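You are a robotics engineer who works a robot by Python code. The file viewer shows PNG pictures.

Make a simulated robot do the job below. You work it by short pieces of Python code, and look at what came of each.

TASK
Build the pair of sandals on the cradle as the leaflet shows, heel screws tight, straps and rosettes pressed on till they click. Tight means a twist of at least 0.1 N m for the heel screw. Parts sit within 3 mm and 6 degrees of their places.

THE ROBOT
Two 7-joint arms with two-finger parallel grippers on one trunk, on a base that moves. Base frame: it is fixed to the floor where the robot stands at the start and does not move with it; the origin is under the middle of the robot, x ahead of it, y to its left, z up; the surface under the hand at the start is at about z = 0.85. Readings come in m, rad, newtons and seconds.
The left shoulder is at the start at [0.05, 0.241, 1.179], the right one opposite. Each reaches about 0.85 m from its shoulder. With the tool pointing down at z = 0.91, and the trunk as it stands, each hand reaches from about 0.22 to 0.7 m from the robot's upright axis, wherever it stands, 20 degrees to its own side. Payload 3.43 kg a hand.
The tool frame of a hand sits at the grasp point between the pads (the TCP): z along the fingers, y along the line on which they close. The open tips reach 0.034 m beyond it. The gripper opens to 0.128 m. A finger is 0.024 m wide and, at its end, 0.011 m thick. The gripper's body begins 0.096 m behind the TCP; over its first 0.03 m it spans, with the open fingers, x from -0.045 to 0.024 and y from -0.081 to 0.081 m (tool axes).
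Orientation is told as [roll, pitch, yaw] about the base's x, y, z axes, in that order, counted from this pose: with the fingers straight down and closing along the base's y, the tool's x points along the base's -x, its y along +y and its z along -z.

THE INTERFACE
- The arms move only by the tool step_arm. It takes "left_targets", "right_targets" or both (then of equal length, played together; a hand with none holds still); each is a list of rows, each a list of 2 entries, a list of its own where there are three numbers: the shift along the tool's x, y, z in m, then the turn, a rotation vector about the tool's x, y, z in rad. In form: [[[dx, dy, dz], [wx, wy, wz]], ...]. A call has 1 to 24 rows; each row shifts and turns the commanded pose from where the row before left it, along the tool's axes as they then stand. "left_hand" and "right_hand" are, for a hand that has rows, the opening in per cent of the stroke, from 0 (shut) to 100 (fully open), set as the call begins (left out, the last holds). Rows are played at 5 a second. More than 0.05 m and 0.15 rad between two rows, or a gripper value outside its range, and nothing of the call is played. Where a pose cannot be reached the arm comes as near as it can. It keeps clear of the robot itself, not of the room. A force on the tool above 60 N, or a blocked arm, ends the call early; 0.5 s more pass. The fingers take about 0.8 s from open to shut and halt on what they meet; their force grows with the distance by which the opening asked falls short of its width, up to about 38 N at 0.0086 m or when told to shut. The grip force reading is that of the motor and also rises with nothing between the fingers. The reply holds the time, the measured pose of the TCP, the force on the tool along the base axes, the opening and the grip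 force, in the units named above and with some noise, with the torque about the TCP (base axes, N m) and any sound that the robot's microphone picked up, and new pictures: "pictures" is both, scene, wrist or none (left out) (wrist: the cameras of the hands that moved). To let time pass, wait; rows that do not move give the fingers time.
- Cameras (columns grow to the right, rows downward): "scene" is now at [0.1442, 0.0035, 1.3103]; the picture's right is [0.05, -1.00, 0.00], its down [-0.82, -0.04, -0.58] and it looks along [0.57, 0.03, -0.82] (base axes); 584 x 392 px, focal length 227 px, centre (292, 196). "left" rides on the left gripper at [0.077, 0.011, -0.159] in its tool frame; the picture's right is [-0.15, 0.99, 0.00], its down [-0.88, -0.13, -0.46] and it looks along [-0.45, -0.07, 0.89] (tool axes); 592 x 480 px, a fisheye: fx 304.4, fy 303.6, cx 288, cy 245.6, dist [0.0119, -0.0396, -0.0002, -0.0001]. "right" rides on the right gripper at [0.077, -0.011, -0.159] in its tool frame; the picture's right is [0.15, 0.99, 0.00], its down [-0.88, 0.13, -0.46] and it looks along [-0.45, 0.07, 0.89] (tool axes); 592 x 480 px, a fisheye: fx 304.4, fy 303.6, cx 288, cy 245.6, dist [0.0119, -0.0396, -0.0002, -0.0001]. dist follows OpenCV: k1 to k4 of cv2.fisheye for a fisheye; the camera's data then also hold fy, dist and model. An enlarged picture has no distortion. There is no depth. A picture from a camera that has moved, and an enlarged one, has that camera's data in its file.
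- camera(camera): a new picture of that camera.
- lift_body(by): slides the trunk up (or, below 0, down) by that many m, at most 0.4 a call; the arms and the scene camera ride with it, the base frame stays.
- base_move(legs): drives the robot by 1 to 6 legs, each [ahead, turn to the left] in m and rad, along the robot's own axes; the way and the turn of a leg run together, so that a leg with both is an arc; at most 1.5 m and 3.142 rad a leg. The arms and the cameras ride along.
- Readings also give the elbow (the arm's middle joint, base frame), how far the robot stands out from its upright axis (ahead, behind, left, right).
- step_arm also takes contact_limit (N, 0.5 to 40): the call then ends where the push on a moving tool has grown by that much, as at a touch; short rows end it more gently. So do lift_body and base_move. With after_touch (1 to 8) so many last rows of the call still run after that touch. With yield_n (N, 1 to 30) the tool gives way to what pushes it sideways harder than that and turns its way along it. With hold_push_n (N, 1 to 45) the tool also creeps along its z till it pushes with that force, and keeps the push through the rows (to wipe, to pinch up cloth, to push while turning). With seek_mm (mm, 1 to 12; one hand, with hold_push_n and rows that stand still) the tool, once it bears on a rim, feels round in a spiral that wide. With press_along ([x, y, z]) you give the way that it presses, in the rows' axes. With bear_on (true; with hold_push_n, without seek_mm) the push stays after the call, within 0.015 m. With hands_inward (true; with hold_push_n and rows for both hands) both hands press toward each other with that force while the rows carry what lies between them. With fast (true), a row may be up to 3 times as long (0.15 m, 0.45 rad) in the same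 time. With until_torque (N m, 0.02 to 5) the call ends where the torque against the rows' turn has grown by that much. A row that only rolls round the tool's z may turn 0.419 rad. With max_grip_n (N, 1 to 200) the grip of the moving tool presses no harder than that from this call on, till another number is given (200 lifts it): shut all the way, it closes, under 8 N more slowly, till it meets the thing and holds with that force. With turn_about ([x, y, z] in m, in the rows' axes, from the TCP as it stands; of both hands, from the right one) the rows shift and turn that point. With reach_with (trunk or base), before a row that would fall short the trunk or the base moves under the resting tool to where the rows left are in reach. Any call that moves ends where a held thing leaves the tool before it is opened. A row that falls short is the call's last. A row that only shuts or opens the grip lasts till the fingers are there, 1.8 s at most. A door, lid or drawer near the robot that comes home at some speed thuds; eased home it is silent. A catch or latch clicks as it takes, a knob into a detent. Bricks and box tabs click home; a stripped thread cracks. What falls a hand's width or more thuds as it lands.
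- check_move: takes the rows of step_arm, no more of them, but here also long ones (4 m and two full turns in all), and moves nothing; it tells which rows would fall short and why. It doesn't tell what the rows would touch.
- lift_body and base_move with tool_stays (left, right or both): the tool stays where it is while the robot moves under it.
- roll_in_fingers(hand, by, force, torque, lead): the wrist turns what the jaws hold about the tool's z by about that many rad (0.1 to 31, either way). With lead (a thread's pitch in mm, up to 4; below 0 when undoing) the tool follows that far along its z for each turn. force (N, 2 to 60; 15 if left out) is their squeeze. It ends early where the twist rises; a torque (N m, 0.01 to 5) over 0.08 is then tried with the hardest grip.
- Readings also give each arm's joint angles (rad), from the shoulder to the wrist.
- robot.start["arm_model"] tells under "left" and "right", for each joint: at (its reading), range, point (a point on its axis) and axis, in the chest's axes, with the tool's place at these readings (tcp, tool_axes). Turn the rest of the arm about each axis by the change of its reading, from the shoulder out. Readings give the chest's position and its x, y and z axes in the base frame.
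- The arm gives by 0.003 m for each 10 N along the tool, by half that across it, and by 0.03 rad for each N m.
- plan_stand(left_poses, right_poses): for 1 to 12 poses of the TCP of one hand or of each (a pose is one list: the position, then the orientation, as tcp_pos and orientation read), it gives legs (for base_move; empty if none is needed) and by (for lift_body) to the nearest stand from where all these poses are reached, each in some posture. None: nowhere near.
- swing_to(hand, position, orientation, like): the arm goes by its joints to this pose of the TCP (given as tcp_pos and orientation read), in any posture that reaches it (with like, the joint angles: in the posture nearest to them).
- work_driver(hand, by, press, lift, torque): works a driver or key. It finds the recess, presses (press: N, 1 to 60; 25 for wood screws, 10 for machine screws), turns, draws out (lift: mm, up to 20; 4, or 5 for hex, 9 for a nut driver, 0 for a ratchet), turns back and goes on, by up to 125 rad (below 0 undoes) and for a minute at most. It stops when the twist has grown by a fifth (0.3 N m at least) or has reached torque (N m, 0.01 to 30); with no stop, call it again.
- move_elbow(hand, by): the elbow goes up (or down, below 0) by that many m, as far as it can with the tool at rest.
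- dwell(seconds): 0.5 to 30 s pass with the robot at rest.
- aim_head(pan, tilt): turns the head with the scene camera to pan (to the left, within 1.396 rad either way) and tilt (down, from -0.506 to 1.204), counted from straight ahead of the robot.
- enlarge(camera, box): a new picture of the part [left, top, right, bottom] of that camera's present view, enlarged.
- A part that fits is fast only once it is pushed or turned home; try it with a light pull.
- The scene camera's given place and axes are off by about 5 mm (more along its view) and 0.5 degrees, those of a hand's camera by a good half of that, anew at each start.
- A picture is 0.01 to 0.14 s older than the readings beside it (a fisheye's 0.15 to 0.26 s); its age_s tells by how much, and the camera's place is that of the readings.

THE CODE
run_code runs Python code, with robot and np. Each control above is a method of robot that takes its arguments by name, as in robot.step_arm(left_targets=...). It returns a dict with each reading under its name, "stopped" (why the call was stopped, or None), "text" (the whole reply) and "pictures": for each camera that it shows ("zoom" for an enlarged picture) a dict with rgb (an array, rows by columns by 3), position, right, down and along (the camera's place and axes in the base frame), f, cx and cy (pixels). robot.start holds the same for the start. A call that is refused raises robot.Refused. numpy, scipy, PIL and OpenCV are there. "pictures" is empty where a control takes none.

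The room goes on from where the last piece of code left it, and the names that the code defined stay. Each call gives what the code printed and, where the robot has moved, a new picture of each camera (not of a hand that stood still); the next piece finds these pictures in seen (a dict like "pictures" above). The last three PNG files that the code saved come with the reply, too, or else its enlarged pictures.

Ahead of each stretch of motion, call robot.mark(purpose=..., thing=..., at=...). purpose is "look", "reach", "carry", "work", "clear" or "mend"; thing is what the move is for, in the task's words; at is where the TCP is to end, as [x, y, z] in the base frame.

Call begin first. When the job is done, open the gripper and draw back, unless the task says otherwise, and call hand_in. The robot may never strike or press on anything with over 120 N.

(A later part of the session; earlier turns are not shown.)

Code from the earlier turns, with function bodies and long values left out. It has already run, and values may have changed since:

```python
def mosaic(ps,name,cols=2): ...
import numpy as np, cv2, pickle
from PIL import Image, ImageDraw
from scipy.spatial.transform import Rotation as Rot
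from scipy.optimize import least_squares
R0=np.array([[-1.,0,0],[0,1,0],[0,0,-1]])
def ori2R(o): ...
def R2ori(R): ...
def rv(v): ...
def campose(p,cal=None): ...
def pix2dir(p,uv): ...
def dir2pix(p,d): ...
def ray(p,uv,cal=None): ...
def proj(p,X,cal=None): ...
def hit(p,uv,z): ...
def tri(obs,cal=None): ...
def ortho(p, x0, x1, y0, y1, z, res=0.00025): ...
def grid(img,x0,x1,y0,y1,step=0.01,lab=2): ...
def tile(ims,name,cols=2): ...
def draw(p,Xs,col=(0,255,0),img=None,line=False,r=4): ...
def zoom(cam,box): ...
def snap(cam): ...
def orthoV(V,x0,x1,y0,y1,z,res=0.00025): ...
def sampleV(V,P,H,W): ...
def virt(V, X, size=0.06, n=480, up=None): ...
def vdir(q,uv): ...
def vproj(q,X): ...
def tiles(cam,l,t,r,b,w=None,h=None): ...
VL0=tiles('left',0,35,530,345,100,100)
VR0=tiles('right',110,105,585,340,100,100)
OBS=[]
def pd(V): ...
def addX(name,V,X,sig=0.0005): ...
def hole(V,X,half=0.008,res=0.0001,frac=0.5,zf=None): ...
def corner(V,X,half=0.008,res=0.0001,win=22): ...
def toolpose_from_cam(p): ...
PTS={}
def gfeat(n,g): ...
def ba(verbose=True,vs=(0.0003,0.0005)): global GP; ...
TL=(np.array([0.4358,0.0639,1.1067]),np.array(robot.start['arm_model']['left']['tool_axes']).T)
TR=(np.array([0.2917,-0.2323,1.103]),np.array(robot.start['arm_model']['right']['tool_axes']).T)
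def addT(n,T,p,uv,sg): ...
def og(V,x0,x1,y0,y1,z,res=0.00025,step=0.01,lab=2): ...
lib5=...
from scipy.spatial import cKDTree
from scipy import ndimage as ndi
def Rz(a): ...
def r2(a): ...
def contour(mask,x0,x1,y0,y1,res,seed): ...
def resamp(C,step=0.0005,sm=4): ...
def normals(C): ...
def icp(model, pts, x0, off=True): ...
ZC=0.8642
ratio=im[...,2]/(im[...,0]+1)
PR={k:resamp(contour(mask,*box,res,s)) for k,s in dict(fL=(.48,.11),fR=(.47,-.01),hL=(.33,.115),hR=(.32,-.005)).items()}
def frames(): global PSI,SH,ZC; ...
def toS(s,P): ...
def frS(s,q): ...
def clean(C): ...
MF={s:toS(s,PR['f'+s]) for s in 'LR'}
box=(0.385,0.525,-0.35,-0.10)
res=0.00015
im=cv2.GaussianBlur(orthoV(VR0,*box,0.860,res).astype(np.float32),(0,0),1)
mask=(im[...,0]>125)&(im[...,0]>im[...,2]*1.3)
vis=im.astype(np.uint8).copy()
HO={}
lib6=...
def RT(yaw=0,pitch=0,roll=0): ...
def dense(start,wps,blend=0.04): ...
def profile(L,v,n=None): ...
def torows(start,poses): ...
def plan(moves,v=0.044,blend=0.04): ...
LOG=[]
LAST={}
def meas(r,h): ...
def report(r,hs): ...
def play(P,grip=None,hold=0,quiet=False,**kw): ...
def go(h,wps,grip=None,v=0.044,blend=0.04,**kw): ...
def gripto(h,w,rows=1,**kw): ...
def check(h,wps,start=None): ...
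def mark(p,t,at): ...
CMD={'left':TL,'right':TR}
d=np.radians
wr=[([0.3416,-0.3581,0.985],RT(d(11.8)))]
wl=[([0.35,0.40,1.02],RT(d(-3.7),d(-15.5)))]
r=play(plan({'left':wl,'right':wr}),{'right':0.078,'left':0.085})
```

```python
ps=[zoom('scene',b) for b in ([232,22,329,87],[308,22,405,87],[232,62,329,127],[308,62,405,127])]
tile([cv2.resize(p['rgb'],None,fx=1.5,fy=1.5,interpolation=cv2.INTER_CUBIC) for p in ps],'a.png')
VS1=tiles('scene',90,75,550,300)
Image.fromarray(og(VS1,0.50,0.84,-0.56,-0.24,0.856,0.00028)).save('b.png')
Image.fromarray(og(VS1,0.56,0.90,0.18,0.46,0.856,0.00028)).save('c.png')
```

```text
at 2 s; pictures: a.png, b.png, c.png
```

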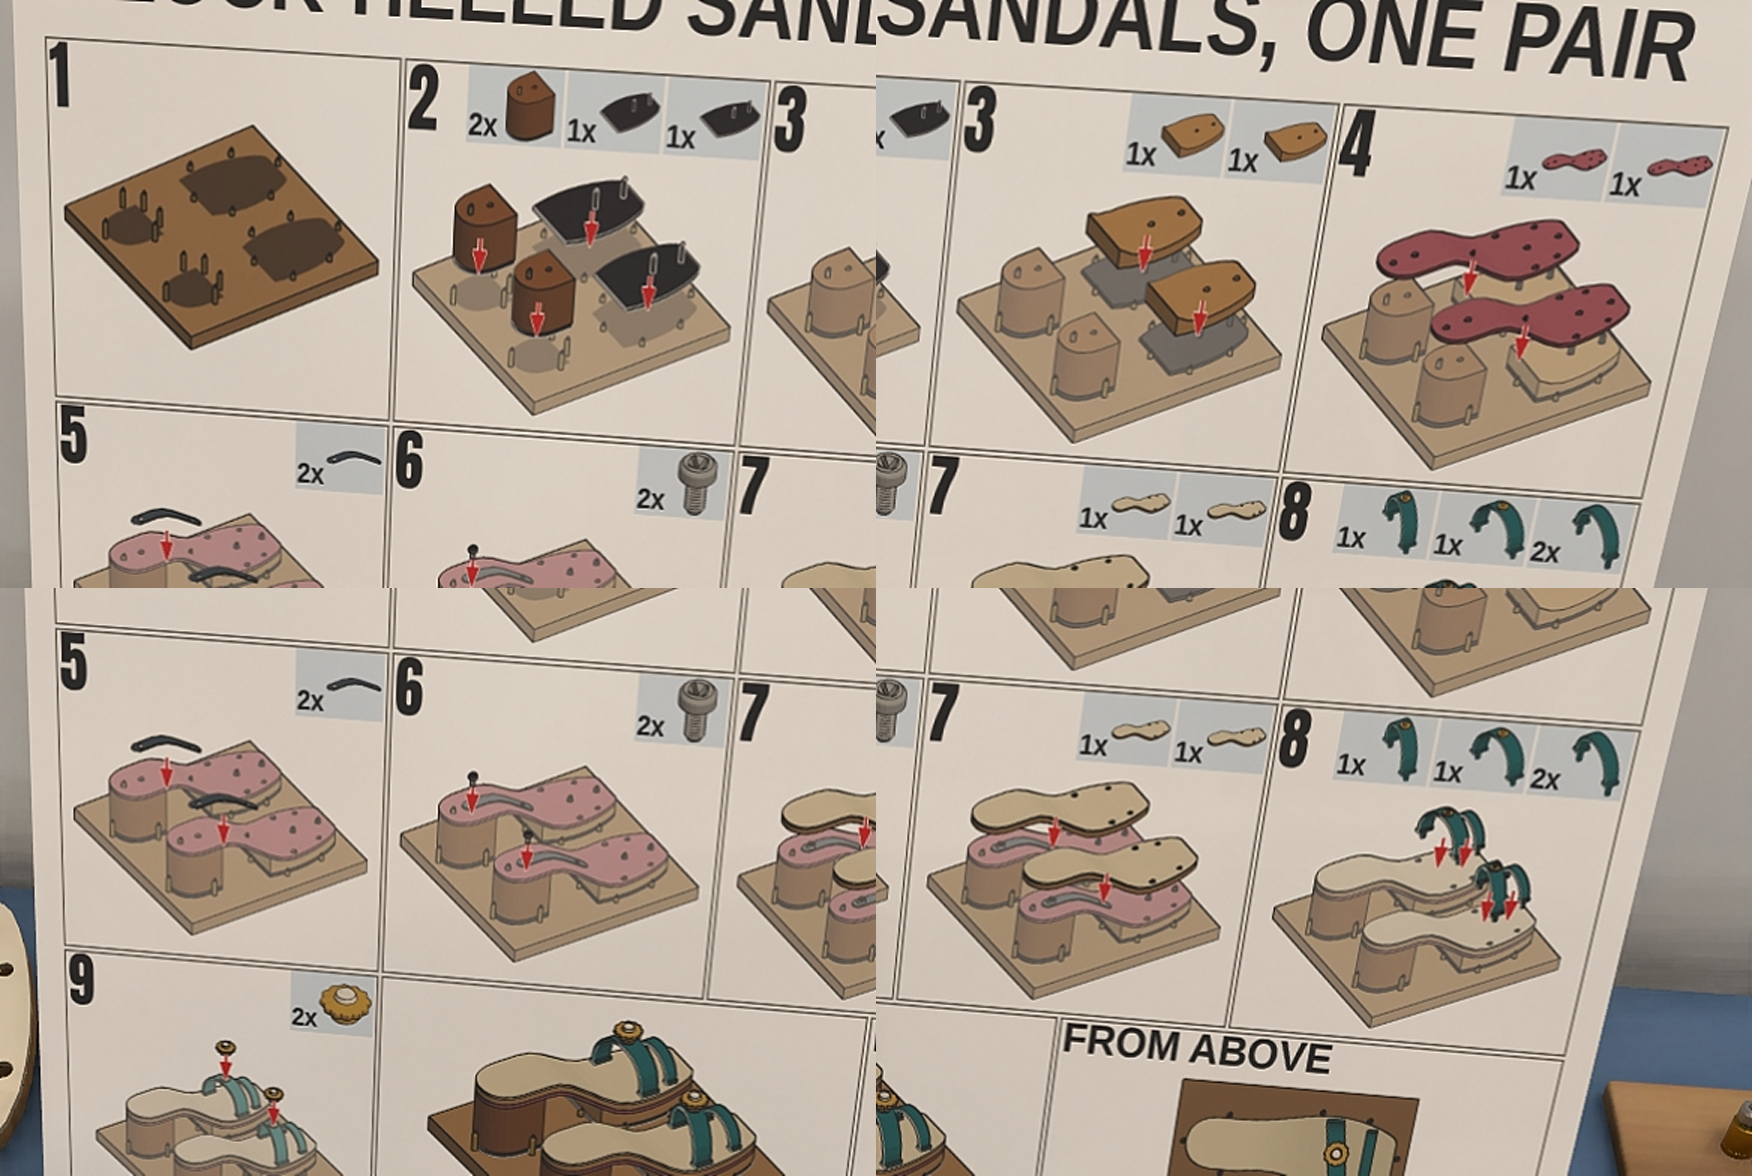

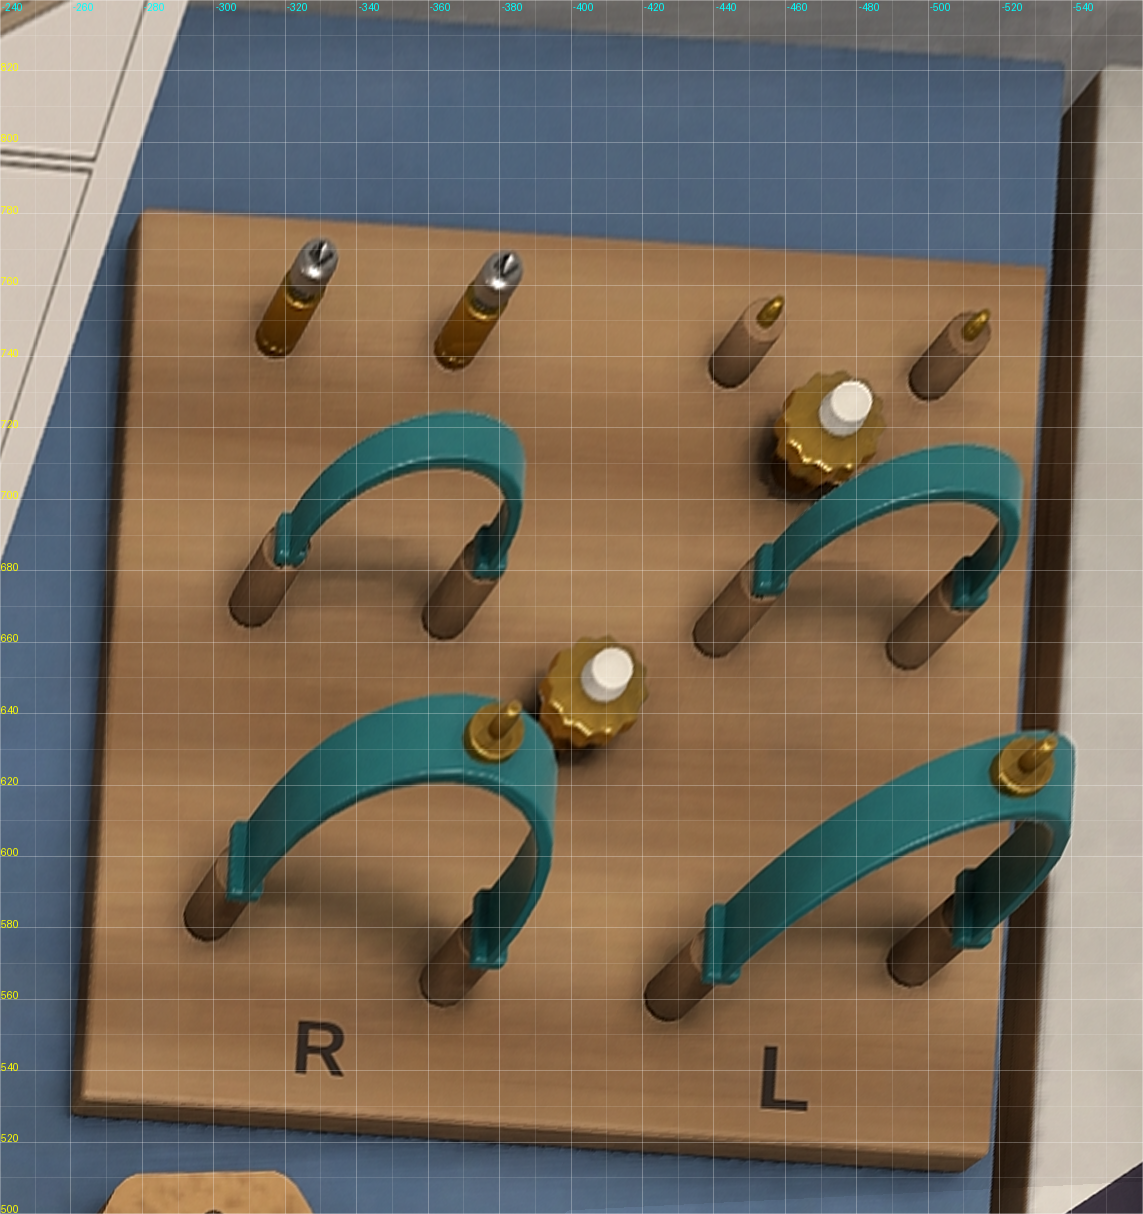

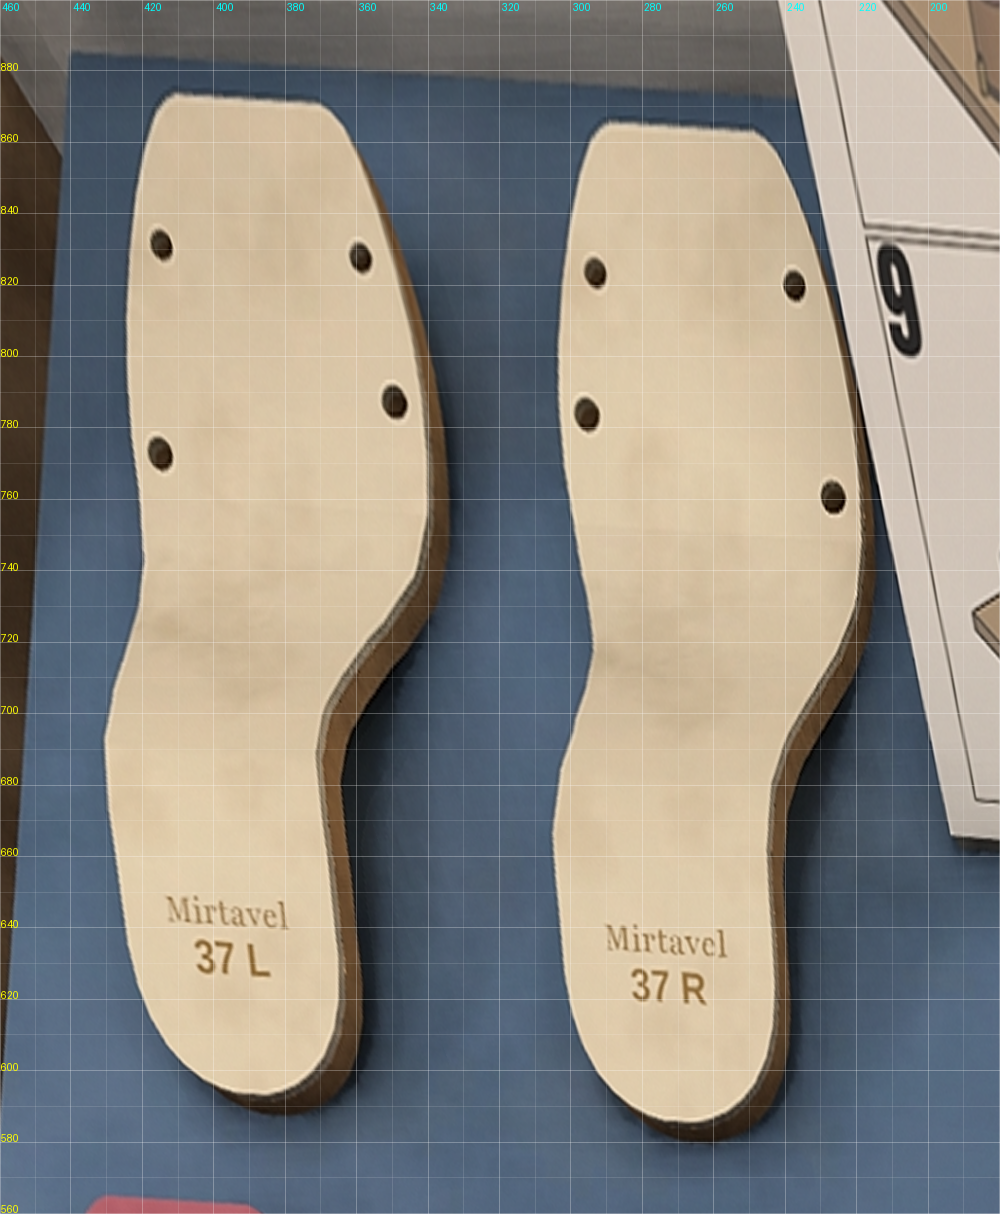

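```python
lib7=r'''
def cover(cam,Xs,w=None,margin=8):
    # enlarged tiles that hold the given points
    p=snap(cam);V=[p];uv=proj(p,np.array(Xs));H,W=p['rgb'].shape[:2]
    bw,bh=(97,65) if cam=='scene' else (w or 90,w or 90)
    left=[q for q in uv if 0<q[0]<W and 0<q[1]<H]
    while left:
        left.sort(key=lambda q:q[0]);a=left[0]
        g=[q for q in left if q[0]-a[0]<bw-2*margin and abs(q[1]-a[1])<bh-2*margin]
        g.sort(key=lambda q:abs(q[1]-a[1]));G=[a]
        for q in g:
            ys=[k[1] for k in G]+[q[1]]
            if max(ys)-min(ys)<bh-2*margin: G.append(q)
        G=np.array(G);c=(G.min(0)+G.max(0))/2
        l=np.clip(c[0]-bw/2,0,W-bw);t=np.clip(c[1]-bh/2,0,H-bh)
        V.append(zoom(cam,[l,t,l+bw,t+bh]));left=[q for q in left if not any(np.allclose(q,k) for k in G)]
    return V
def observe(V,names,add=True,frac=0.6):
    ims=[];out={}
    for n in names:
        try:
            P,im,dd=(corner(V,PTS[n]) if n[0]=='c' else hole(V,PTS[n],frac=frac,half=0.007))
        except Exception as e:
            print(n,'fail');continue
        im=cv2.resize(im,(120,120),interpolation=cv2.INTER_AREA);cv2.putText(im,n,(2,12),0,0.4,(255,255,0),1);ims.append(im)
        out[n]=P;print(n,np.round((P-PTS[n])[:2]*1000,2),end='; ')
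    print();return out,ims
def accept(V,out,skip=()):
    for n,P in out.items():
        if n not in skip: addX(n,V,P)
'''
open('lib7.py','w').write(lib7);exec(lib7)
nr=['h2_s','kR_m','cRh_l','cRh_r','cRf_r','cRf_l','cLh_l','cLh_r']
VR1=cover('right',[PTS[n] for n in nr]+[[.43,-.43,.86],[.26,-.43,.86],[.30,-.43,.86],[.34,-.43,.86],[.38,-.43,.86],[.31,-.36,.906],[.365,-.385,.906],[.353,-.327,.906],[.36,-.262,.862],[.32,-.26,.862],[.36,-.152,.862],[.33,-.15,.862],[.27,-.22,.862],[.27,-.29,.862]])
o1,i1=observe(VR1,nr)
nl=[n for n in PTS if n[0]=='p']+['cLf_l','cLf_r','cLh_l','cLh_r','cRf_l','cRh_r']
VL1=cover('left',[PTS[n] for n in nl]+[[x,y,.865] for x in (.36,.40,.44) for y in (.25,.31,.37,.43)]+[[.6,.27,.86],[.6,.39,.86]])
o2,i2=observe(VL1,nl)
ns=[n for n in PTS]
o3,i3=observe(VS1,ns)
tile(i1+i2+i3,'a.png',12)
for h,V in (('left',VL1),('right',VR1)):
    p=V[0];t,R=meas(LAST,h);print(h,R.T@(p['position']-t),CMD[h][1].T@(p['position']-CMD[h][0]));print((CMD[h][1].T@np.array([p['right'],p['down'],p['along']]).T).T)
print(VS1[0]['position'],VS1[0]['along'])
```

```text
h2_s [0.59 1.13]; kR_m [1.23 1.32]; cRh_l [-0.05 -0.05]; cRh_r [0.   1.23]; cRf_r [0.21 1.61]; cRf_l [0.02 1.43]; cLh_l [-0.05 -0.05]; cLh_r [-0.26  1.07]; 
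pL_d [-0.31  3.1 ]; pL_lf [0.06 2.11]; pL_lr [0.   2.22]; pL_m [ 1.01 -0.2 ]; pL_rf [2.4  2.23]; pL_rr [ 2.69 -3.93]; pL_s [-0.48  3.04]; pL_t [0.05 1.88]; pR_d [0.14 2.51]; pR_lf [1.18 1.98]; pR_lr [0.94 2.08]; pR_m [0.71 2.05]; pR_rf [0.59 1.88]; pR_rr [0.37 2.07]; pR_s [0.01 2.42]; pR_t [1.03 1.98]; cLf_l [-0.05 -0.05]; cLf_r [-0.05 -0.05]; cLh_l [-0.05 -0.05]; cLh_r [-0.05 -0.05]; cRf_l [-0.05 -0.05]; cRh_r [-0.05 -0.05]; 
cLf_l [0.08 0.03]; cLf_r [0.02 0.  ]; cLh_l [-0.04  0.05]; cLh_r [-0.02  0.01]; cRf_l [ 0.02 -0.03]; cRf_r [-0.02 -0.03]; cRh_l [ 0.04 -0.  ]; cRh_r [-0.08 -0.1 ]; h2_s [-0.47 -0.21]; kL_m [ 0.02 -0.03]; kL_t [ 0.16 -0.02]; kR_m [-0.03 -0.08]; kR_t [ 0.09 -0.1 ]; pL_d [0.02 0.02]; pL_lf [0.11 0.09]; pL_lr [0.11 0.06]; pL_m [0.13 0.02]; pL_rf [ 0.11 -0.02]; pL_rr [0.07 0.03]; pL_s [0.03 0.02]; pL_t [ 0.08 -0.  ]; pR_d [0.01 0.03]; pR_lf [0.18 0.13]; pR_lr [0.12 0.08]; pR_m [0.08 0.07]; pR_rf [0.11 0.09]; pR_rr [0.09 0.04]; pR_s [0.02 0.05]; pR_t [0.15 0.16]; 
left [ 0.0775  0.0109 -0.1584] [ 0.0768  0.0107 -0.1572]
[[-0.1482  0.9889 -0.0022]
 [-0.8794 -0.1328 -0.457 ]
 [-0.4523 -0.0658  0.8894]]
right [ 0.0776 -0.0086 -0.1594] [ 0.0766 -0.0093 -0.1593]
[[ 0.1504  0.9886  0.0003]
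 [-0.8812  0.1341 -0.4534]
 [-0.4483  0.068   0.8914]]
[0.1442 0.0036 1.3094] [ 0.5746  0.0276 -0.818 ]
at 2 s; pictures: a.png
```

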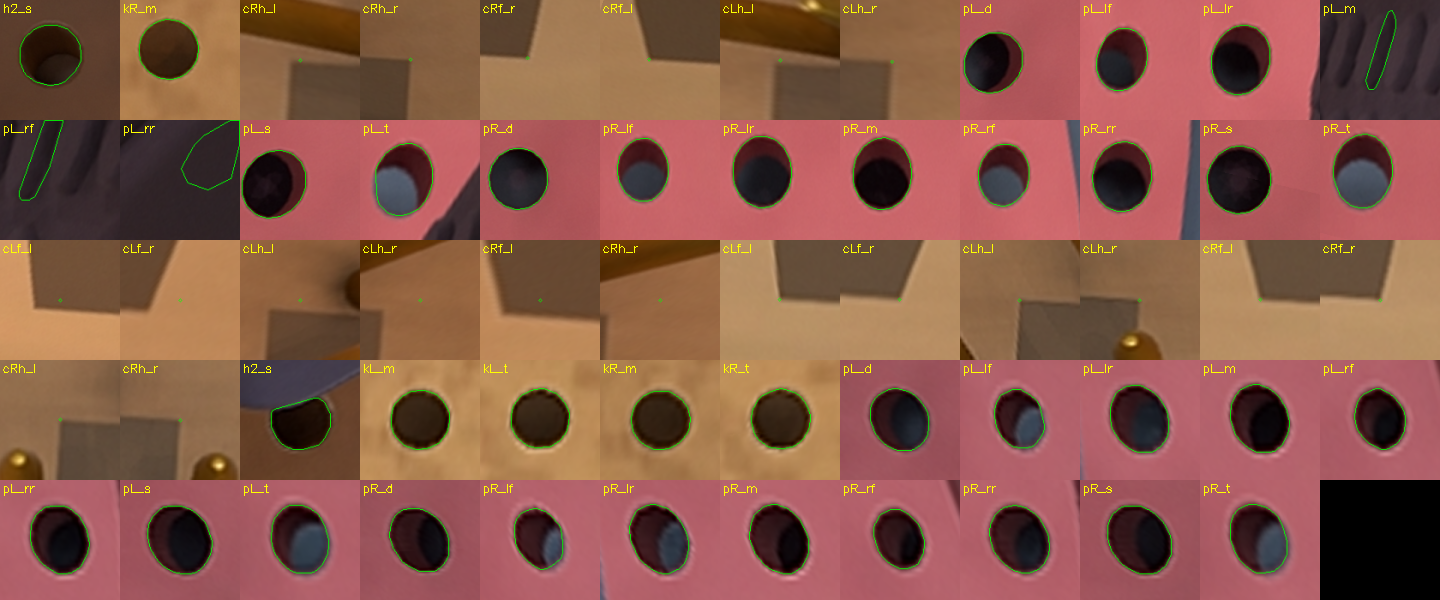

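```python
for n,(dx,dy) in dict(cLf_l=(-1.1,3.3),cLf_r=(-1.5,4.2),cLh_l=(-1.5,4.2),cLh_r=(-1.5,4.9),cRf_l=(-2,4.9),cRh_r=(-2,6.9)).items():
    o2[n]=corner(VL1,PTS[n]+[dx/1e3,dy/1e3,0])[0];print(n,(o2[n]-PTS[n])*1000)
accept(VL1,o2,skip=('pL_m','pL_rf','pL_rr'));accept(VR1,o1,skip=('cRh_l','cLh_l'))
ba();frames();print(np.degrees(PSI),SH)
# arm model
def fk(h,q,chest=None):
    am=robot.start['arm_model'][h];T=np.eye(4)
    for i in range(7):
        a=np.array(am['axis'][i]);a=a/np.linalg.norm(a);p=np.array(am['point'][i]);Rj=rv(a*(q[i]-am['at'][i]))
        M=np.eye(4);M[:3,:3]=Rj;M[:3,3]=p-Rj@p;T=T@M
        if i==2: el=T[:3,:3]@np.array(am['point'][3])+T[:3,3]
    c=np.array(LAST['chest position']) if chest is None else np.array(chest)
    return T[:3,:3]@np.array(am['tcp'])+T[:3,3]+c,T[:3,:3]@np.array(am['tool_axes']).T,el+c
for h in ('left','right'):
    p,R,e=fk(h,LAST[h+'_joint angles']);print(h,p,R2ori(R),e)
```

```text
cLf_l [-1.1214  3.4056  0.    ]
cLf_r [-1.5779  4.194   0.    ]
cLh_l [-1.1501  4.1243  0.    ]
cLh_r [-1.4217  4.9017  0.    ]
cRf_l [-1.9523  5.0027  0.    ]
cRh_r [-2.0629  6.9038  0.    ]
scene [ -4.42   0.7   -7.25 -11.46   4.74  -1.55] +- [0.44 0.89 1.39 1.98 1.08 0.92]
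left [-0.45 -1.2   1.56  3.05 -0.65 -1.89] +- [0.17 0.44 1.35 1.68 0.92 1.02]
right [-3.42  2.47 -0.46 -1.09  0.28  2.26] +- [0.17 0.44 1.35 1.63 0.88 0.91]
grip [  22.63 -102.99   53.24   29.22   11.66   64.1    34.01] rms mm 0.106 worst [('cRh_r', 'left', np.float64(0.48)), ('kR_m', 'right', np.float64(0.33)), ('kR_m', 'scene', np.float64(0.25)), ('kR_m', 'right', np.float64(0.22))] tool res [1.  0.5 0.4 0.3 0.4 0.3 0.3 0.2 0.4 0.3 0.4 0.3 0.2 0.5 0.5 0.5 0.6 0.1 0.5 0.2 0.4]
view dev max [0.84 0.4  0.24 0.35 1.11 3.28] pt sd [0.78 0.47 1.22]
-3.685737228562446 {'L': array([0.3575, 0.1169, 0.8637]), 'R': array([ 0.3496, -0.0068,  0.8637])}
left [0.3505 0.3997 1.0198] [ 0.0026 -0.2732 -0.0669] [0.0393 0.551  1.1618]
right [ 0.3414 -0.3581  0.9837] [0.0002 0.0042 0.2086] [ 0.1036 -0.5369  1.2569]
at 2 s; pictures: none, as the robot has not moved
```

```python
print([p['age_s'] for p in VL1][:5],[p['age_s'] for p in VR1][:5],[p['age_s'] for p in VL0][:5])
r=robot.dwell(seconds=0.5);report(r,['left','right'])
nl2=['pR_d','pR_s','pR_m','pR_t','pL_d','pL_s']
V=cover('left',[PTS[n] for n in nl2]);print(V[0]['position'],VL1[0]['position'],V[0]['right'],VL1[0]['right'],V[0]['along'],VL1[0]['along'],V[0]['age_s'])
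observe(V,nl2);observe(VL1,nl2)
nr2=['h2_s','kR_m','cRf_r']
V2=cover('right',[PTS[n] for n in nr2]);print(V2[0]['position'],VR1[0]['position'],V2[0]['right'],VR1[0]['right'],V2[0]['along'],VR1[0]['along'])
observe(V2,nr2);observe(VR1,nr2);tile([V[1],V2[1]],'a.png')
```

```text
[0.255, 0.255, 0.255, 0.255, 0.255] [0.18, 0.18, 0.18, 0.18, 0.18] [0.257, 0.257, 0.257, 0.257, 0.257]
left t=3.0 tcp [ 351.2  399.6 1019.2] err [ 1.2 -0.4 -0.8] mrad [ 4.  0. -0.] F [-0.8, -0.6, 0.5] T [0.04, 0.0, 0.03] w 0.0847 gf 0.0
right t=3.0 tcp [ 342.1 -358.6  984.3] err [ 0.5 -0.5 -0.7] mrad [-3.  3.  2.] F [0.2, 0.5, 0.3] T [0.01, 0.01, 0.0] w 0.0784 gf 0.0
[0.2366 0.4177 1.1526] [0.2349 0.4182 1.151 ] [0.2044 0.9779 0.0429] [0.2058 0.9777 0.0417] [ 0.667  -0.107  -0.7373] [ 0.6679 -0.1091 -0.7362] 0.231
pR_d [ 0.79 -1.88]; pR_s [ 0.94 -1.82]; pR_m [ 0.85 -1.64]; pR_t [ 0.86 -1.53]; pL_d [ 1.   -2.75]; pL_s [ 1.12 -2.66]; 
pR_d [0.28 1.43]; pR_s [0.21 1.35]; pR_m [0.37 1.12]; pR_t [0.49 1.07]; pL_d [-0.    1.64]; pL_s [-0.11  1.57]; 
[ 0.2683 -0.3826  1.1439] [ 0.2685 -0.3829  1.1443] [-0.3489  0.9372 -0.0008] [-0.3494  0.937  -0.0003] [ 0.4247  0.1574 -0.8916] [ 0.4249  0.1582 -0.8914]
h2_s [-0.37  0.49]; kR_m [-0.2   0.63]; cRf_r [0.24 1.63]; 
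h2_s [0.29 0.57]; kR_m [0.82 0.9 ]; cRf_r [0.19 1.36];
at 3 s; pictures: scene, a.png
```

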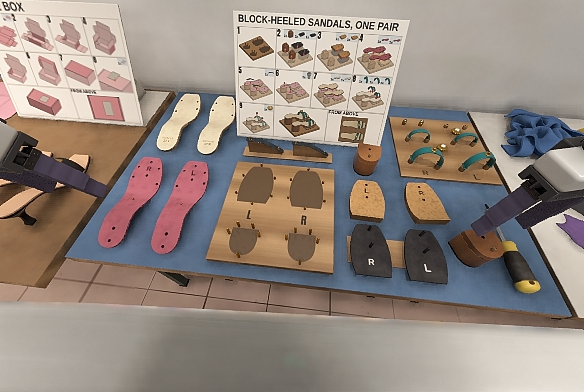

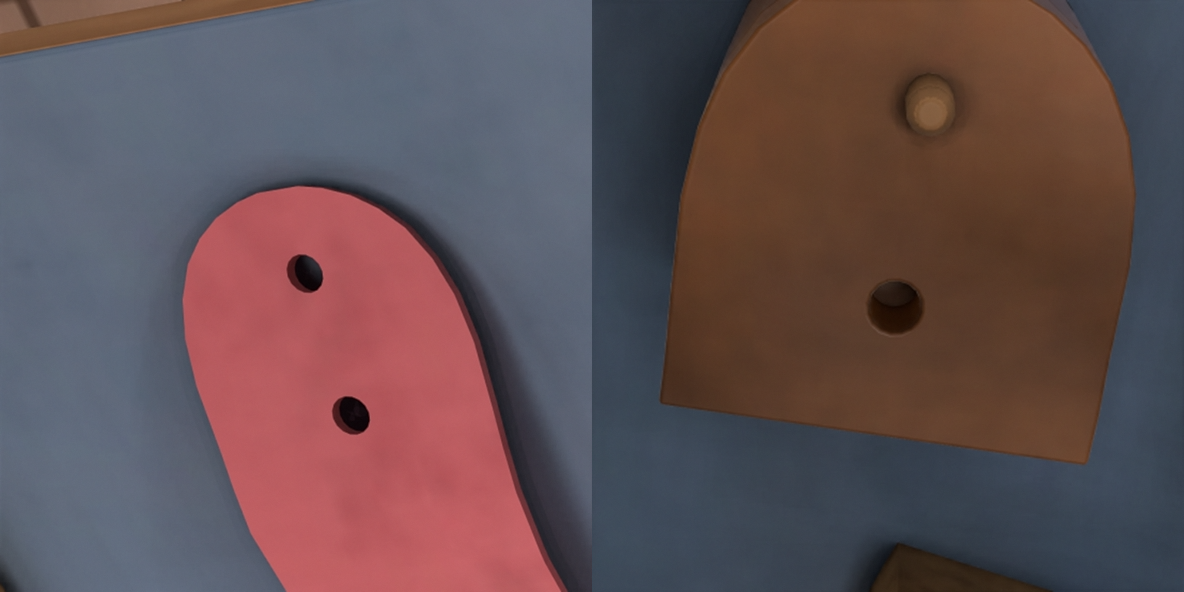

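```python
bad=[tuple(VL1[0]['position']),tuple(VR1[0]['position'])]
OBS[:]=[o for o in OBS if tuple(o[1]['position']) not in bad]
for rr in (LOG[-1],LAST):
    for h in ('left','right'):
        p,R,e=fk(h,rr[h+'_joint angles'],rr['chest position']);print(h,rr[h+'_joint angles'],rr['chest position'],np.round(p*1000,1),R2ori(R))
ba(False);frames()
VR1=cover('right',[PTS[n] for n in nr]+[[.43,-.43,.86],[.26,-.43,.86],[.30,-.43,.86],[.34,-.43,.86],[.38,-.43,.86],[.31,-.36,.906],[.365,-.385,.906],[.353,-.327,.906],[.36,-.262,.862],[.32,-.26,.862],[.36,-.152,.862],[.33,-.15,.862],[.27,-.22,.862],[.27,-.29,.862]])
o1,i1=observe(VR1,nr)
VL1=cover('left',[PTS[n] for n in nl]+[[x,y,.865] for x in (.36,.40,.44) for y in (.25,.31,.37,.43)]+[[.6,.27,.86],[.6,.39,.86]])
o2,i2=observe(VL1,nl)
tile(i1+i2,'a.png',12)
```

```text
left [2.218, 1.688, -1.911, 2.262, 1.571, -1.614, 0.517] [-0.0007, -0.0002, 1.1778] [ 350.5  399.7 1019.8] [ 0.0026 -0.2732 -0.0669]
right [-0.412, 1.852, 0.436, 2.178, -1.351, 1.436, -2.642] [-0.0007, -0.0002, 1.1778] [ 341.4 -358.1  983.7] [0.0002 0.0042 0.2086]
left [2.217, 1.686, -1.911, 2.262, 1.571, -1.614, 0.52] [-0.0007, -0.0003, 1.1779] [ 350.6  399.3 1019.8] [ 0.0029 -0.2722 -0.0657]
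right [-0.412, 1.854, 0.436, 2.18, -1.353, 1.435, -2.641] [-0.0007, -0.0003, 1.1779] [ 341.5 -358.1  983.9] [-0.0028  0.0032  0.2106]
h2_s [-0.01  1.07]; kR_m [0.18 1.05]; cRh_l [-0.05 -0.05]; cRh_r [-0.02  1.68]; cRf_r [0.15 1.71]; cRf_l [0.16 1.82]; cLh_l [-0.05 -0.05]; cLh_r [-0.05 -0.05]; 
pL_d [ 0.63 -1.31]; pL_lf [ 1.33 -0.87]; pL_lr [ 1.18 -1.01]; pL_m [ 2.93 -0.25]; pL_rf [3.47 2.46]; pL_rr [-0.49 -2.46]; pL_s [ 0.66 -1.21]; pL_t [-0.82 -2.68]; pR_d [ 0.67 -0.81]; pR_lf [ 1.3  -0.69]; pR_lr [ 1.17 -0.7 ]; pR_m [ 1.16 -0.74]; pR_rf [ 1.28 -0.81]; pR_rr [ 1.11 -0.9 ]; pR_s [ 0.7 -0.8]; pR_t [ 1.43 -0.6 ]; cLf_l [ 1.22 -1.62]; cLf_r [ 1.09 -1.84]; cLh_l [ 0.83 -1.73]; cLh_r [ 0.89 -1.84]; cRf_l [ 1.02 -2.05]; cRh_r [ 0.82 -2.22];
at 3 s; pictures: a.png
```

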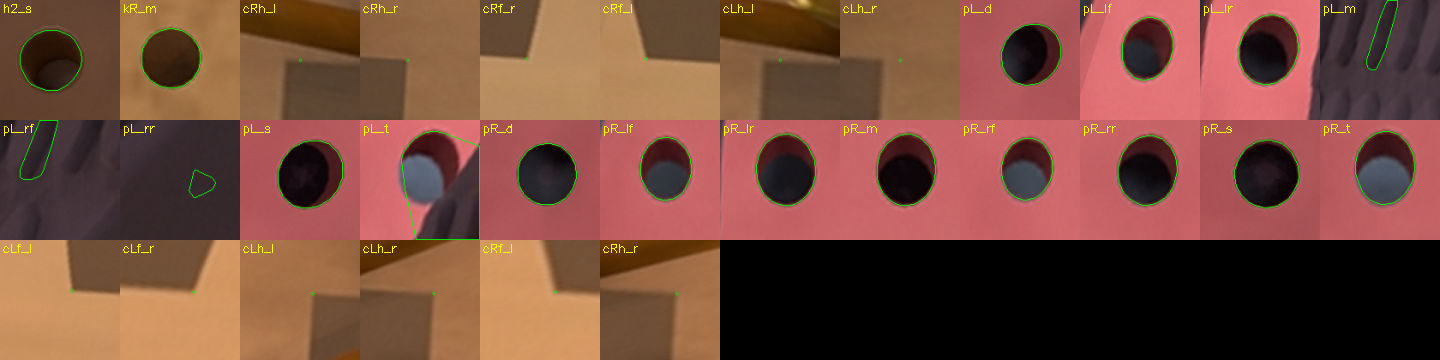

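```python
accept(VL1,o2,skip=('pL_m','pL_rf','pL_rr','pL_t'));accept(VR1,o1,skip=('cRh_l','cLh_l','cLh_r'))
ba(vs=(0.0006,0.0012));frames();print(np.degrees(PSI),SH)
for h,V in (('left',VL1),('right',VR1)):
    p=V[0];t,R=meas(LAST,h);print(h,R.T@(p['position']-t),CMD[h][1].T@(p['position']-CMD[h][0]));print((R.T@np.array([p['right'],p['down'],p['along']]).T).T)
def ik(h,p,R,q0,chest=None,w=0.02):
    rg=np.array(robot.start['arm_model'][h]['range']);lo,hi=rg[:,0]+.03,rg[:,1]-.03
    def f(q):
        a,B,e=fk(h,q,chest);return np.r_[(a-p)*10,Rot.from_matrix(B@R.T).as_rotvec()*2,w*(q-q0)]
    s=least_squares(f,np.clip(q0,lo+1e-4,hi-1e-4),bounds=(lo,hi));q=s.x
    a,B,e=fk(h,q,chest);return q,np.linalg.norm(a-p),np.linalg.norm(Rot.from_matrix(B@R.T).as_rotvec()),e
rng=np.random.default_rng(0)
def sols(h,p,R,n=30,chest=None):
    rg=np.array(robot.start['arm_model'][h]['range']);out=[]
    for i in range(n):
        q,e1,e2,el=ik(h,np.array(p),R,rng.uniform(rg[:,0],rg[:,1]),chest,0.002)
        if e1<0.001 and e2<0.01: out.append(np.r_[q,el,np.minimum(q-rg[:,0],rg[:,1]-q).min()])
    out=np.array(out);return out[np.argsort(out[:,0])] if len(out) else out
np.set_printoptions(precision=2)
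for p in ([0.3416,-0.3581,0.912],[0.34,0.117,0.93],[0.35,-0.007,0.93]):
    print(p);print(sols('right',p,RT(0),24))
np.set_printoptions(precision=4)
```

```text
scene [ -4.46   0.58  -7.7  -11.19   5.54  -1.29] +- [0.56 0.96 1.56 2.34 1.62 1.37]
left [-0.49 -1.4   0.9   1.71 -0.27  0.49] +- [0.19 0.48 1.5  1.96 1.1  1.06]
right [-3.23  2.37 -1.22 -1.75 -0.71  2.28] +- [0.2  0.48 1.5  1.95 1.19 1.14]
grip [  23.06 -103.63   53.22   29.21   11.7    64.31   34.01] rms mm 0.040 worst [('pR_t', 'left', np.float64(0.1)), ('kL_t', 'scene', np.float64(0.09)), ('cLh_r', 'right', np.float64(0.09)), ('cLf_l', 'left', np.float64(0.09))] tool res [0.2 0.2 0.2 0.2 0.1 0.2 0.2 0.1 0.1 0.1 0.1 0.1 0.3 0.4 0.3 0.2 0.2 0.2 0.4 0.2 0.4]
view dev max [0.28 0.26 0.28 0.3  0.26 0.17] pt sd [0.89 0.56 1.44]
-3.7455487853185554 {'L': array([0.3573, 0.1158, 0.8655]), 'R': array([ 0.3492, -0.0076,  0.8655])}
left [ 0.0758  0.0111 -0.1593] [ 0.0747  0.0103 -0.1583]
[[-0.1459  0.9893 -0.0002]
 [-0.8802 -0.1299 -0.4563]
 [-0.4516 -0.0663  0.8897]]
right [ 0.0776 -0.0086 -0.1594] [ 0.0768 -0.009  -0.1589]
[[ 0.1478  0.989  -0.0007]
 [-0.8803  0.1313 -0.4558]
 [-0.4507  0.0681  0.8901]]
[0.3416, -0.3581, 0.912]
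[[-0.45  2.17  0.06  2.19  1.81 -0.92  0.69  0.14 -0.5   1.33  0.33]
 [-0.45  2.34 -0.04  2.19 -1.19  0.74 -2.52  0.16 -0.46  1.36  0.22]
 [ 0.27  1.06 -0.13  2.19  1.24 -1.98  0.65  0.11 -0.51  1.04  0.03]
 [ 0.27  1.06 -0.13  2.19  1.24 -1.98  0.65  0.11 -0.51  1.04  0.03]
 [ 0.27  1.06 -0.13  2.19  1.24 -1.98  0.65  0.11 -0.51  1.04  0.03]
 [ 0.27  1.06 -0.13  2.19  1.24 -1.98  0.65  0.11 -0.51  1.04  0.03]
 [ 0.27  1.08 -0.15  2.19  1.26 -1.96  0.66  0.11 -0.51  1.04  0.05]
 [ 0.3   1.16 -0.22  2.19 -1.84  1.88 -2.46  0.11 -0.52  1.06  0.13]
 [ 0.94  1.42 -1.    2.19 -1.68  1.57 -2.4   0.11 -0.55  1.15  0.33]
 [ 0.96  1.42 -1.03  2.19  1.47 -1.57  0.74  0.11 -0.55  1.15  0.33]
 [ 2.24 -0.37  2.41  2.19 -1.89 -0.81 -1.41  0.29 -0.14  1.35  0.03]
 [ 2.24 -0.37  2.41  2.19 -1.89 -0.81 -1.41  0.29 -0.14  1.35  0.03]
 [ 2.24 -0.37  2.41  2.19  1.25  0.81  1.73  0.29 -0.14  1.35  0.03]
 [ 2.35 -0.24  2.54  2.19 -2.05 -0.65 -1.32  0.28 -0.18  1.38  0.03]
 [ 2.35 -0.24  2.54  2.19  1.1   0.65  1.83  0.28 -0.18  1.38  0.03]
 [ 2.35 -0.24  2.54  2.19  1.1   0.65  1.83  0.28 -0.18  1.38  0.03]]
[0.34, 0.117, 0.93]
[[ 1.13 -0.2  -1.21  1.56  1.09 -1.98  1.58  0.32 -0.16  1.06  0.03]
 [ 1.39 -0.13 -1.44  1.56 -1.76  1.72 -1.47  0.35 -0.18  1.12  0.27]
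 [ 1.49 -0.12 -1.53  1.56  1.49 -1.62  1.68  0.35 -0.18  1.15  0.28]
 [ 1.64 -0.13 -1.67  1.56  1.64 -1.46  1.68  0.35 -0.18  1.2   0.27]
 [ 1.7  -0.14 -1.73  1.56  1.7  -1.4   1.68  0.35 -0.18  1.21  0.26]
 [ 1.8  -0.16 -1.82  1.56 -1.33  1.29 -1.49  0.35 -0.17  1.24  0.24]
 [ 1.82 -0.16 -1.84  1.56  1.83 -1.28  1.65  0.34 -0.17  1.25  0.24]
 [ 1.84 -0.17 -1.85  1.56 -1.29  1.26 -1.5   0.34 -0.17  1.25  0.23]
 [ 2.15 -0.3  -2.13  1.56  2.27 -0.96  1.47  0.3  -0.13  1.33  0.1 ]]
[0.35, -0.007, 0.93]
[[ 1.13  0.2  -1.18  1.92  1.24 -1.98  1.57  0.33 -0.29  1.05  0.03]
 [ 1.13  0.2  -1.18  1.92  1.24 -1.98  1.57  0.33 -0.29  1.05  0.03]
 [ 1.69  0.27 -1.72  1.92  1.63 -1.42  1.64  0.35 -0.3   1.21  0.59]
 [ 1.72  0.26 -1.76  1.92  1.66 -1.38  1.64  0.35 -0.3   1.22  0.59]
 [ 1.79  0.25 -1.83  1.92 -1.43  1.31 -1.51  0.35 -0.3   1.24  0.59]
 [ 1.8   0.24 -1.84  1.92  1.72 -1.3   1.63  0.35 -0.3   1.24  0.59]
 [ 2.46 -0.21 -2.47  1.92 -0.48  0.61 -2.09  0.25 -0.16  1.4   0.09]]
at 3 s; pictures: none, as the robot has not moved
```

```python
qa=np.array(LAST['right_joint angles'])
def jpath(h,qa,qb,n=11):
    for t in np.linspace(0,1,n):
        p,R,e=fk(h,qa+(qb-qa)*t);print('%.1f'%t,np.round(p,3),np.round(R2ori(R),2),np.round(e,2))
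for s in 'LR':
  for q1 in (1.45,1.9):
    pb=frS(s,[-0.018,0,0.13]);qb,e1,e2,el=ik('right',pb,RT(PSI),np.array([q1,0,-q1,1.6,-1.5,1.45,-1.5]));print(s,np.round(qb,2),e1,e2);jpath('right',qa,qb,6)
qb,e1,e2,el=ik('right',np.array([0.3416,-0.3581,0.985]),RT(d(11.8)),np.array([1.7,1.6,-1.7,2.2,-1.5,1.45,-2.6]));print(np.round(qb,2));jpath('right',qa,qb)
```

```text
L [ 1.65 -0.13 -1.48  1.55 -1.49  1.66 -1.39] 3.470275667662347e-06 3.599984645005505e-05
0.0 [ 0.342 -0.358  0.984] [-0.    0.    0.21] [ 0.1  -0.54  1.26]
0.2 [ 0.355 -0.355  0.949] [ 0.32  0.04 -0.27] [ 0.07 -0.55  1.14]
0.4 [ 0.393 -0.247  0.926] [ 0.59  0.27 -0.36] [ 0.13 -0.51  1.04]
0.6 [ 0.41  -0.085  0.957] [ 0.65  0.41 -0.19] [ 0.24 -0.42  1.02]
0.8 [0.374 0.053 0.995] [ 0.41  0.35 -0.07] [ 0.34 -0.31  1.09]
1.0 [0.339 0.117 0.996] [ 0.    0.   -0.07] [ 0.35 -0.18  1.2 ]
L [ 1.87 -0.13 -1.67  1.55 -1.27  1.44 -1.43] 3.6706341290675603e-06 2.518534959901705e-05
0.0 [ 0.342 -0.358  0.984] [-0.    0.    0.21] [ 0.1  -0.54  1.26]
0.2 [ 0.36  -0.341  0.955] [ 0.39  0.03 -0.26] [ 0.07 -0.55  1.14]
0.4 [ 0.403 -0.217  0.95 ] [ 0.71  0.26 -0.31] [ 0.14 -0.51  1.05]
0.6 [ 0.408 -0.048  0.995] [ 0.78  0.4  -0.09] [ 0.26 -0.42  1.04]
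0.8 [0.356 0.081 1.021] [0.48 0.35 0.02] [ 0.35 -0.31  1.14]
1.0 [0.339 0.117 0.996] [ 0.   -0.   -0.07] [ 0.34 -0.18  1.26]
R [ 1.63  0.27 -1.45  1.97 -1.46  1.67 -1.37] 9.568889315116469e-06 4.1750409034081086e-05
0.0 [ 0.342 -0.358  0.984] [-0.    0.    0.21] [ 0.1  -0.54  1.26]
0.2 [ 0.338 -0.35   0.959] [ 0.25  0.02 -0.19] [ 0.07 -0.55  1.17]
0.4 [ 0.357 -0.264  0.945] [ 0.47  0.17 -0.3 ] [ 0.11 -0.53  1.08]
0.6 [ 0.367 -0.144  0.964] [ 0.53  0.28 -0.21] [ 0.21 -0.48  1.05]
0.8 [ 0.347 -0.045  0.991] [ 0.36  0.24 -0.09] [ 0.3 -0.4  1.1]
1.0 [ 0.331 -0.006  0.996] [-0.    0.   -0.07] [ 0.35 -0.3   1.2 ]
R [ 1.92  0.26 -1.72  1.97 -1.28  1.39 -1.42] 9.292051393428186e-06 4.6350478410018884e-05
0.0 [ 0.342 -0.358  0.984] [-0.    0.    0.21] [ 0.1  -0.54  1.26]
0.2 [ 0.346 -0.336  0.964] [ 0.31  0.   -0.18] [ 0.07 -0.55  1.17]
0.4 [ 0.37  -0.231  0.965] [ 0.59  0.15 -0.26] [ 0.12 -0.53  1.09]
0.6 [ 0.369 -0.101  0.998] [ 0.66  0.25 -0.11] [ 0.23 -0.47  1.08]
0.8 [ 0.334 -0.011  1.014] [0.44 0.23 0.  ] [ 0.32 -0.4   1.15]
1.0 [ 0.331 -0.006  0.996] [-0.    0.   -0.07] [ 0.34 -0.3   1.28]
[ 1.79  1.44 -1.64  2.18 -1.47  1.67 -2.6 ]
0.0 [ 0.342 -0.358  0.984] [-0.    0.    0.21] [ 0.1  -0.54  1.26]
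0.1 [ 0.334 -0.378  0.986] [-0.   -0.    0.14] [ 0.08 -0.54  1.25]
0.2 [ 0.328 -0.389  0.986] [ 0.01 -0.01  0.09] [ 0.07 -0.55  1.24]
0.3 [ 0.323 -0.394  0.983] [ 0.03 -0.01  0.06] [ 0.06 -0.55  1.23]
0.4 [ 0.321 -0.393  0.979] [ 0.06 -0.02  0.04] [ 0.05 -0.55  1.21]
0.5 [ 0.321 -0.388  0.975] [ 0.08 -0.01  0.05] [ 0.05 -0.55  1.2 ]
0.6 [ 0.323 -0.38   0.973] [ 0.1  -0.01  0.06] [ 0.06 -0.55  1.19]
0.7 [ 0.327 -0.371  0.972] [ 0.1  -0.01  0.09] [ 0.07 -0.55  1.18]
0.8 [ 0.332 -0.363  0.974] [ 0.08 -0.01  0.13] [ 0.08 -0.55  1.18]
0.9 [ 0.337 -0.358  0.978] [ 0.05 -0.01  0.17] [ 0.1  -0.55  1.18]
1.0 [ 0.342 -0.358  0.985] [ 0.   -0.    0.21] [ 0.11 -0.55  1.19]
at 3 s; pictures: none, as the robot has not moved
```

```python
qa,_,_,_=ik('right',np.array([0.3416,-0.3581,0.99]),RT(d(11.8)),np.array(LAST['right_joint angles']))
for pb,yw in (([0.33,-0.25,1.01],4),([0.34,-0.18,1.01],0),([0.34,-0.30,1.02],6)):
  for q1 in (1.6,2.1):
    qb,e1,e2,el=ik('right',np.array(pb),RT(d(yw)),np.array([q1,1.0,-q1,2.2,-1.5,1.45,-2.0]));print(pb,np.round(qb,2),e1,e2);jpath('right',qa,qb,6)
```

```text
[0.33, -0.25, 1.01] [ 1.76  1.14 -1.52  2.29 -1.36  1.69 -2.05] 6.263077201995089e-06 7.262307700785718e-06
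0.0 [ 0.342 -0.358  0.99 ] [-0.    0.    0.21] [ 0.1  -0.54  1.26]
0.2 [ 0.325 -0.367  0.987] [ 0.09 -0.01  0.01] [ 0.07 -0.55  1.22]
0.4 [ 0.32  -0.339  0.98 ] [ 0.2   0.01 -0.07] [ 0.07 -0.55  1.18]
0.6 [ 0.324 -0.295  0.981] [ 0.25  0.03 -0.05] [ 0.1  -0.55  1.15]
0.8 [ 0.327 -0.259  0.993] [0.19 0.03 0.02] [ 0.15 -0.53  1.16]
1.0 [ 0.33 -0.25  1.01] [-0.   -0.    0.07] [ 0.19 -0.52  1.21]
[0.33, -0.25, 1.01] [ 2.19  1.11 -2.    2.29 -1.28  1.5  -2.1 ] 5.089883558588933e-06 2.3793135575801973e-05
0.0 [ 0.342 -0.358  0.99 ] [-0.    0.    0.21] [ 0.1  -0.54  1.26]
0.2 [ 0.326 -0.361  0.984] [ 0.13 -0.02 -0.  ] [ 0.06 -0.55  1.22]
0.4 [ 0.326 -0.318  0.977] [ 0.28 -0.01 -0.06] [ 0.07 -0.55  1.18]
0.6 [ 0.33  -0.263  0.982] [0.33 0.01 0.01] [ 0.12 -0.54  1.16]
0.8 [ 0.329 -0.232  0.994] [0.24 0.02 0.09] [ 0.16 -0.53  1.19]
1.0 [ 0.33 -0.25  1.01] [-0.   -0.    0.07] [ 0.18 -0.51  1.26]
[0.34, -0.18, 1.01] [ 1.77  0.88 -1.54  2.23 -1.35  1.64 -1.79] 6.396727842299366e-06 4.220220760412156e-05
0.0 [ 0.342 -0.358  0.99 ] [-0.    0.    0.21] [ 0.1  -0.54  1.26]
0.2 [ 0.329 -0.358  0.981] [ 0.15 -0.01 -0.06] [ 0.07 -0.55  1.21]
0.4 [ 0.332 -0.31   0.972] [ 0.3   0.04 -0.15] [ 0.08 -0.55  1.15]
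0.6 [ 0.339 -0.242  0.979] [ 0.36  0.08 -0.11] [ 0.14 -0.53  1.12]
0.8 [ 0.338 -0.19   0.994] [ 0.26  0.07 -0.03] [ 0.21 -0.51  1.15]
1.0 [ 0.34 -0.18  1.01] [ 0. -0.  0.] [ 0.26 -0.47  1.22]
[0.34, -0.18, 1.01] [ 2.14  0.84 -1.94  2.23 -1.24  1.4  -1.85] 6.07974781703851e-06 2.5748190556001335e-05
0.0 [ 0.342 -0.358  0.99 ] [-0.    0.    0.21] [ 0.1  -0.54  1.26]
0.2 [ 0.332 -0.347  0.979] [ 0.2  -0.03 -0.06] [ 0.07 -0.55  1.2 ]
0.4 [ 0.34  -0.28   0.976] [ 0.41  0.02 -0.12] [ 0.09 -0.55  1.15]
0.6 [ 0.343 -0.201  0.989] [ 0.47  0.06 -0.03] [ 0.16 -0.53  1.14]
0.8 [ 0.335 -0.157  1.001] [0.32 0.06 0.06] [ 0.22 -0.5   1.19]
1.0 [ 0.34 -0.18  1.01] [ 0. -0.  0.] [ 0.24 -0.46  1.29]
[0.34, -0.3, 1.02] [ 1.76  1.27 -1.49  2.22 -1.37  1.74 -2.28] 9.251471945679002e-06 3.8499460391464344e-05
0.0 [ 0.342 -0.358  0.99 ] [-0.    0.    0.21] [ 0.1  -0.54  1.26]
0.2 [ 0.326 -0.377  0.992] [ 0.06 -0.01  0.04] [ 0.07 -0.55  1.23]
0.4 [ 0.321 -0.364  0.988] [ 0.14 -0.01 -0.03] [ 0.06 -0.55  1.19]
0.6 [ 0.326 -0.335  0.989] [ 0.18  0.   -0.01] [ 0.09 -0.55  1.17]
0.8 [ 0.333 -0.308  1.   ] [0.14 0.01 0.05] [ 0.12 -0.54  1.17]
1.0 [ 0.34 -0.3   1.02] [-0.  -0.   0.1] [ 0.16 -0.53  1.2 ]
[0.34, -0.3, 1.02] [ 2.23  1.25 -2.01  2.22 -1.3   1.6  -2.31] 8.90620755182861e-06 5.395778510896996e-05
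0.0 [ 0.342 -0.358  0.99 ] [-0.    0.    0.21] [ 0.1  -0.54  1.26]
0.2 [ 0.326 -0.374  0.989] [ 0.09 -0.02  0.03] [ 0.06 -0.55  1.23]
0.4 [ 0.324 -0.35   0.983] [ 0.2  -0.02 -0.03] [ 0.06 -0.55  1.19]
0.6 [ 0.331 -0.311  0.985] [ 0.25 -0.01  0.02] [ 0.09 -0.55  1.17]
0.8 [ 0.337 -0.287  0.998] [ 0.18 -0.    0.1 ] [ 0.13 -0.54  1.19]
1.0 [ 0.34 -0.3   1.02] [-0.  -0.   0.1] [ 0.15 -0.53  1.24]
at 3 s; pictures: none, as the robot has not moved
```

```python
ZT=ZC-0.016
print(PTS['h2_s'],ZT)
def swing(h,p,R,like):
    r=robot.swing_to(hand=h,position=[float(a) for a in p],orientation=[float(a) for a in R2ori(R)],like=[float(a) for a in like])
    CMD[h]=(np.array(p,float),R);report(r,[h]);print(r[h+'_joint angles'],r[h+'_elbow']);return r
g=np.r_[PTS['h2_s'][:2],ZT+0.064];Rg=RT(d(11.8))
mark('reach','heel',g)
go('right',[(g,Rg)],v=0.03)
gripto('right',0.0,max_grip_n=25)
```

```text
[ 0.3412 -0.3574  0.9073] 0.8495330045025957
right t=4.4 tcp [ 341.3 -357.   913.2] err [ 0.1  0.4 -0.3] mrad [-3.  3.  2.] F [0.3, -0.2, 0.8] T [0.01, -0.04, 0.0] w 0.0784 gf 0.1
  STOP: None | ["right joints allow a turn about the tool's z of: [5.585, -0.349]"]
right t=6.0 tcp [ 341.3 -357.   913.3] err [ 0.1  0.4 -0.2] mrad [-3.  3.  2.] F [0.0, -0.1, 0.0] T [0.01, 0.01, 0.01] w 0.0577 gf 23.1
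  STOP: None | ["right joints allow a turn about the tool's z of: [5.585, -0.349]"]
at 6 s; pictures: scene, right
```

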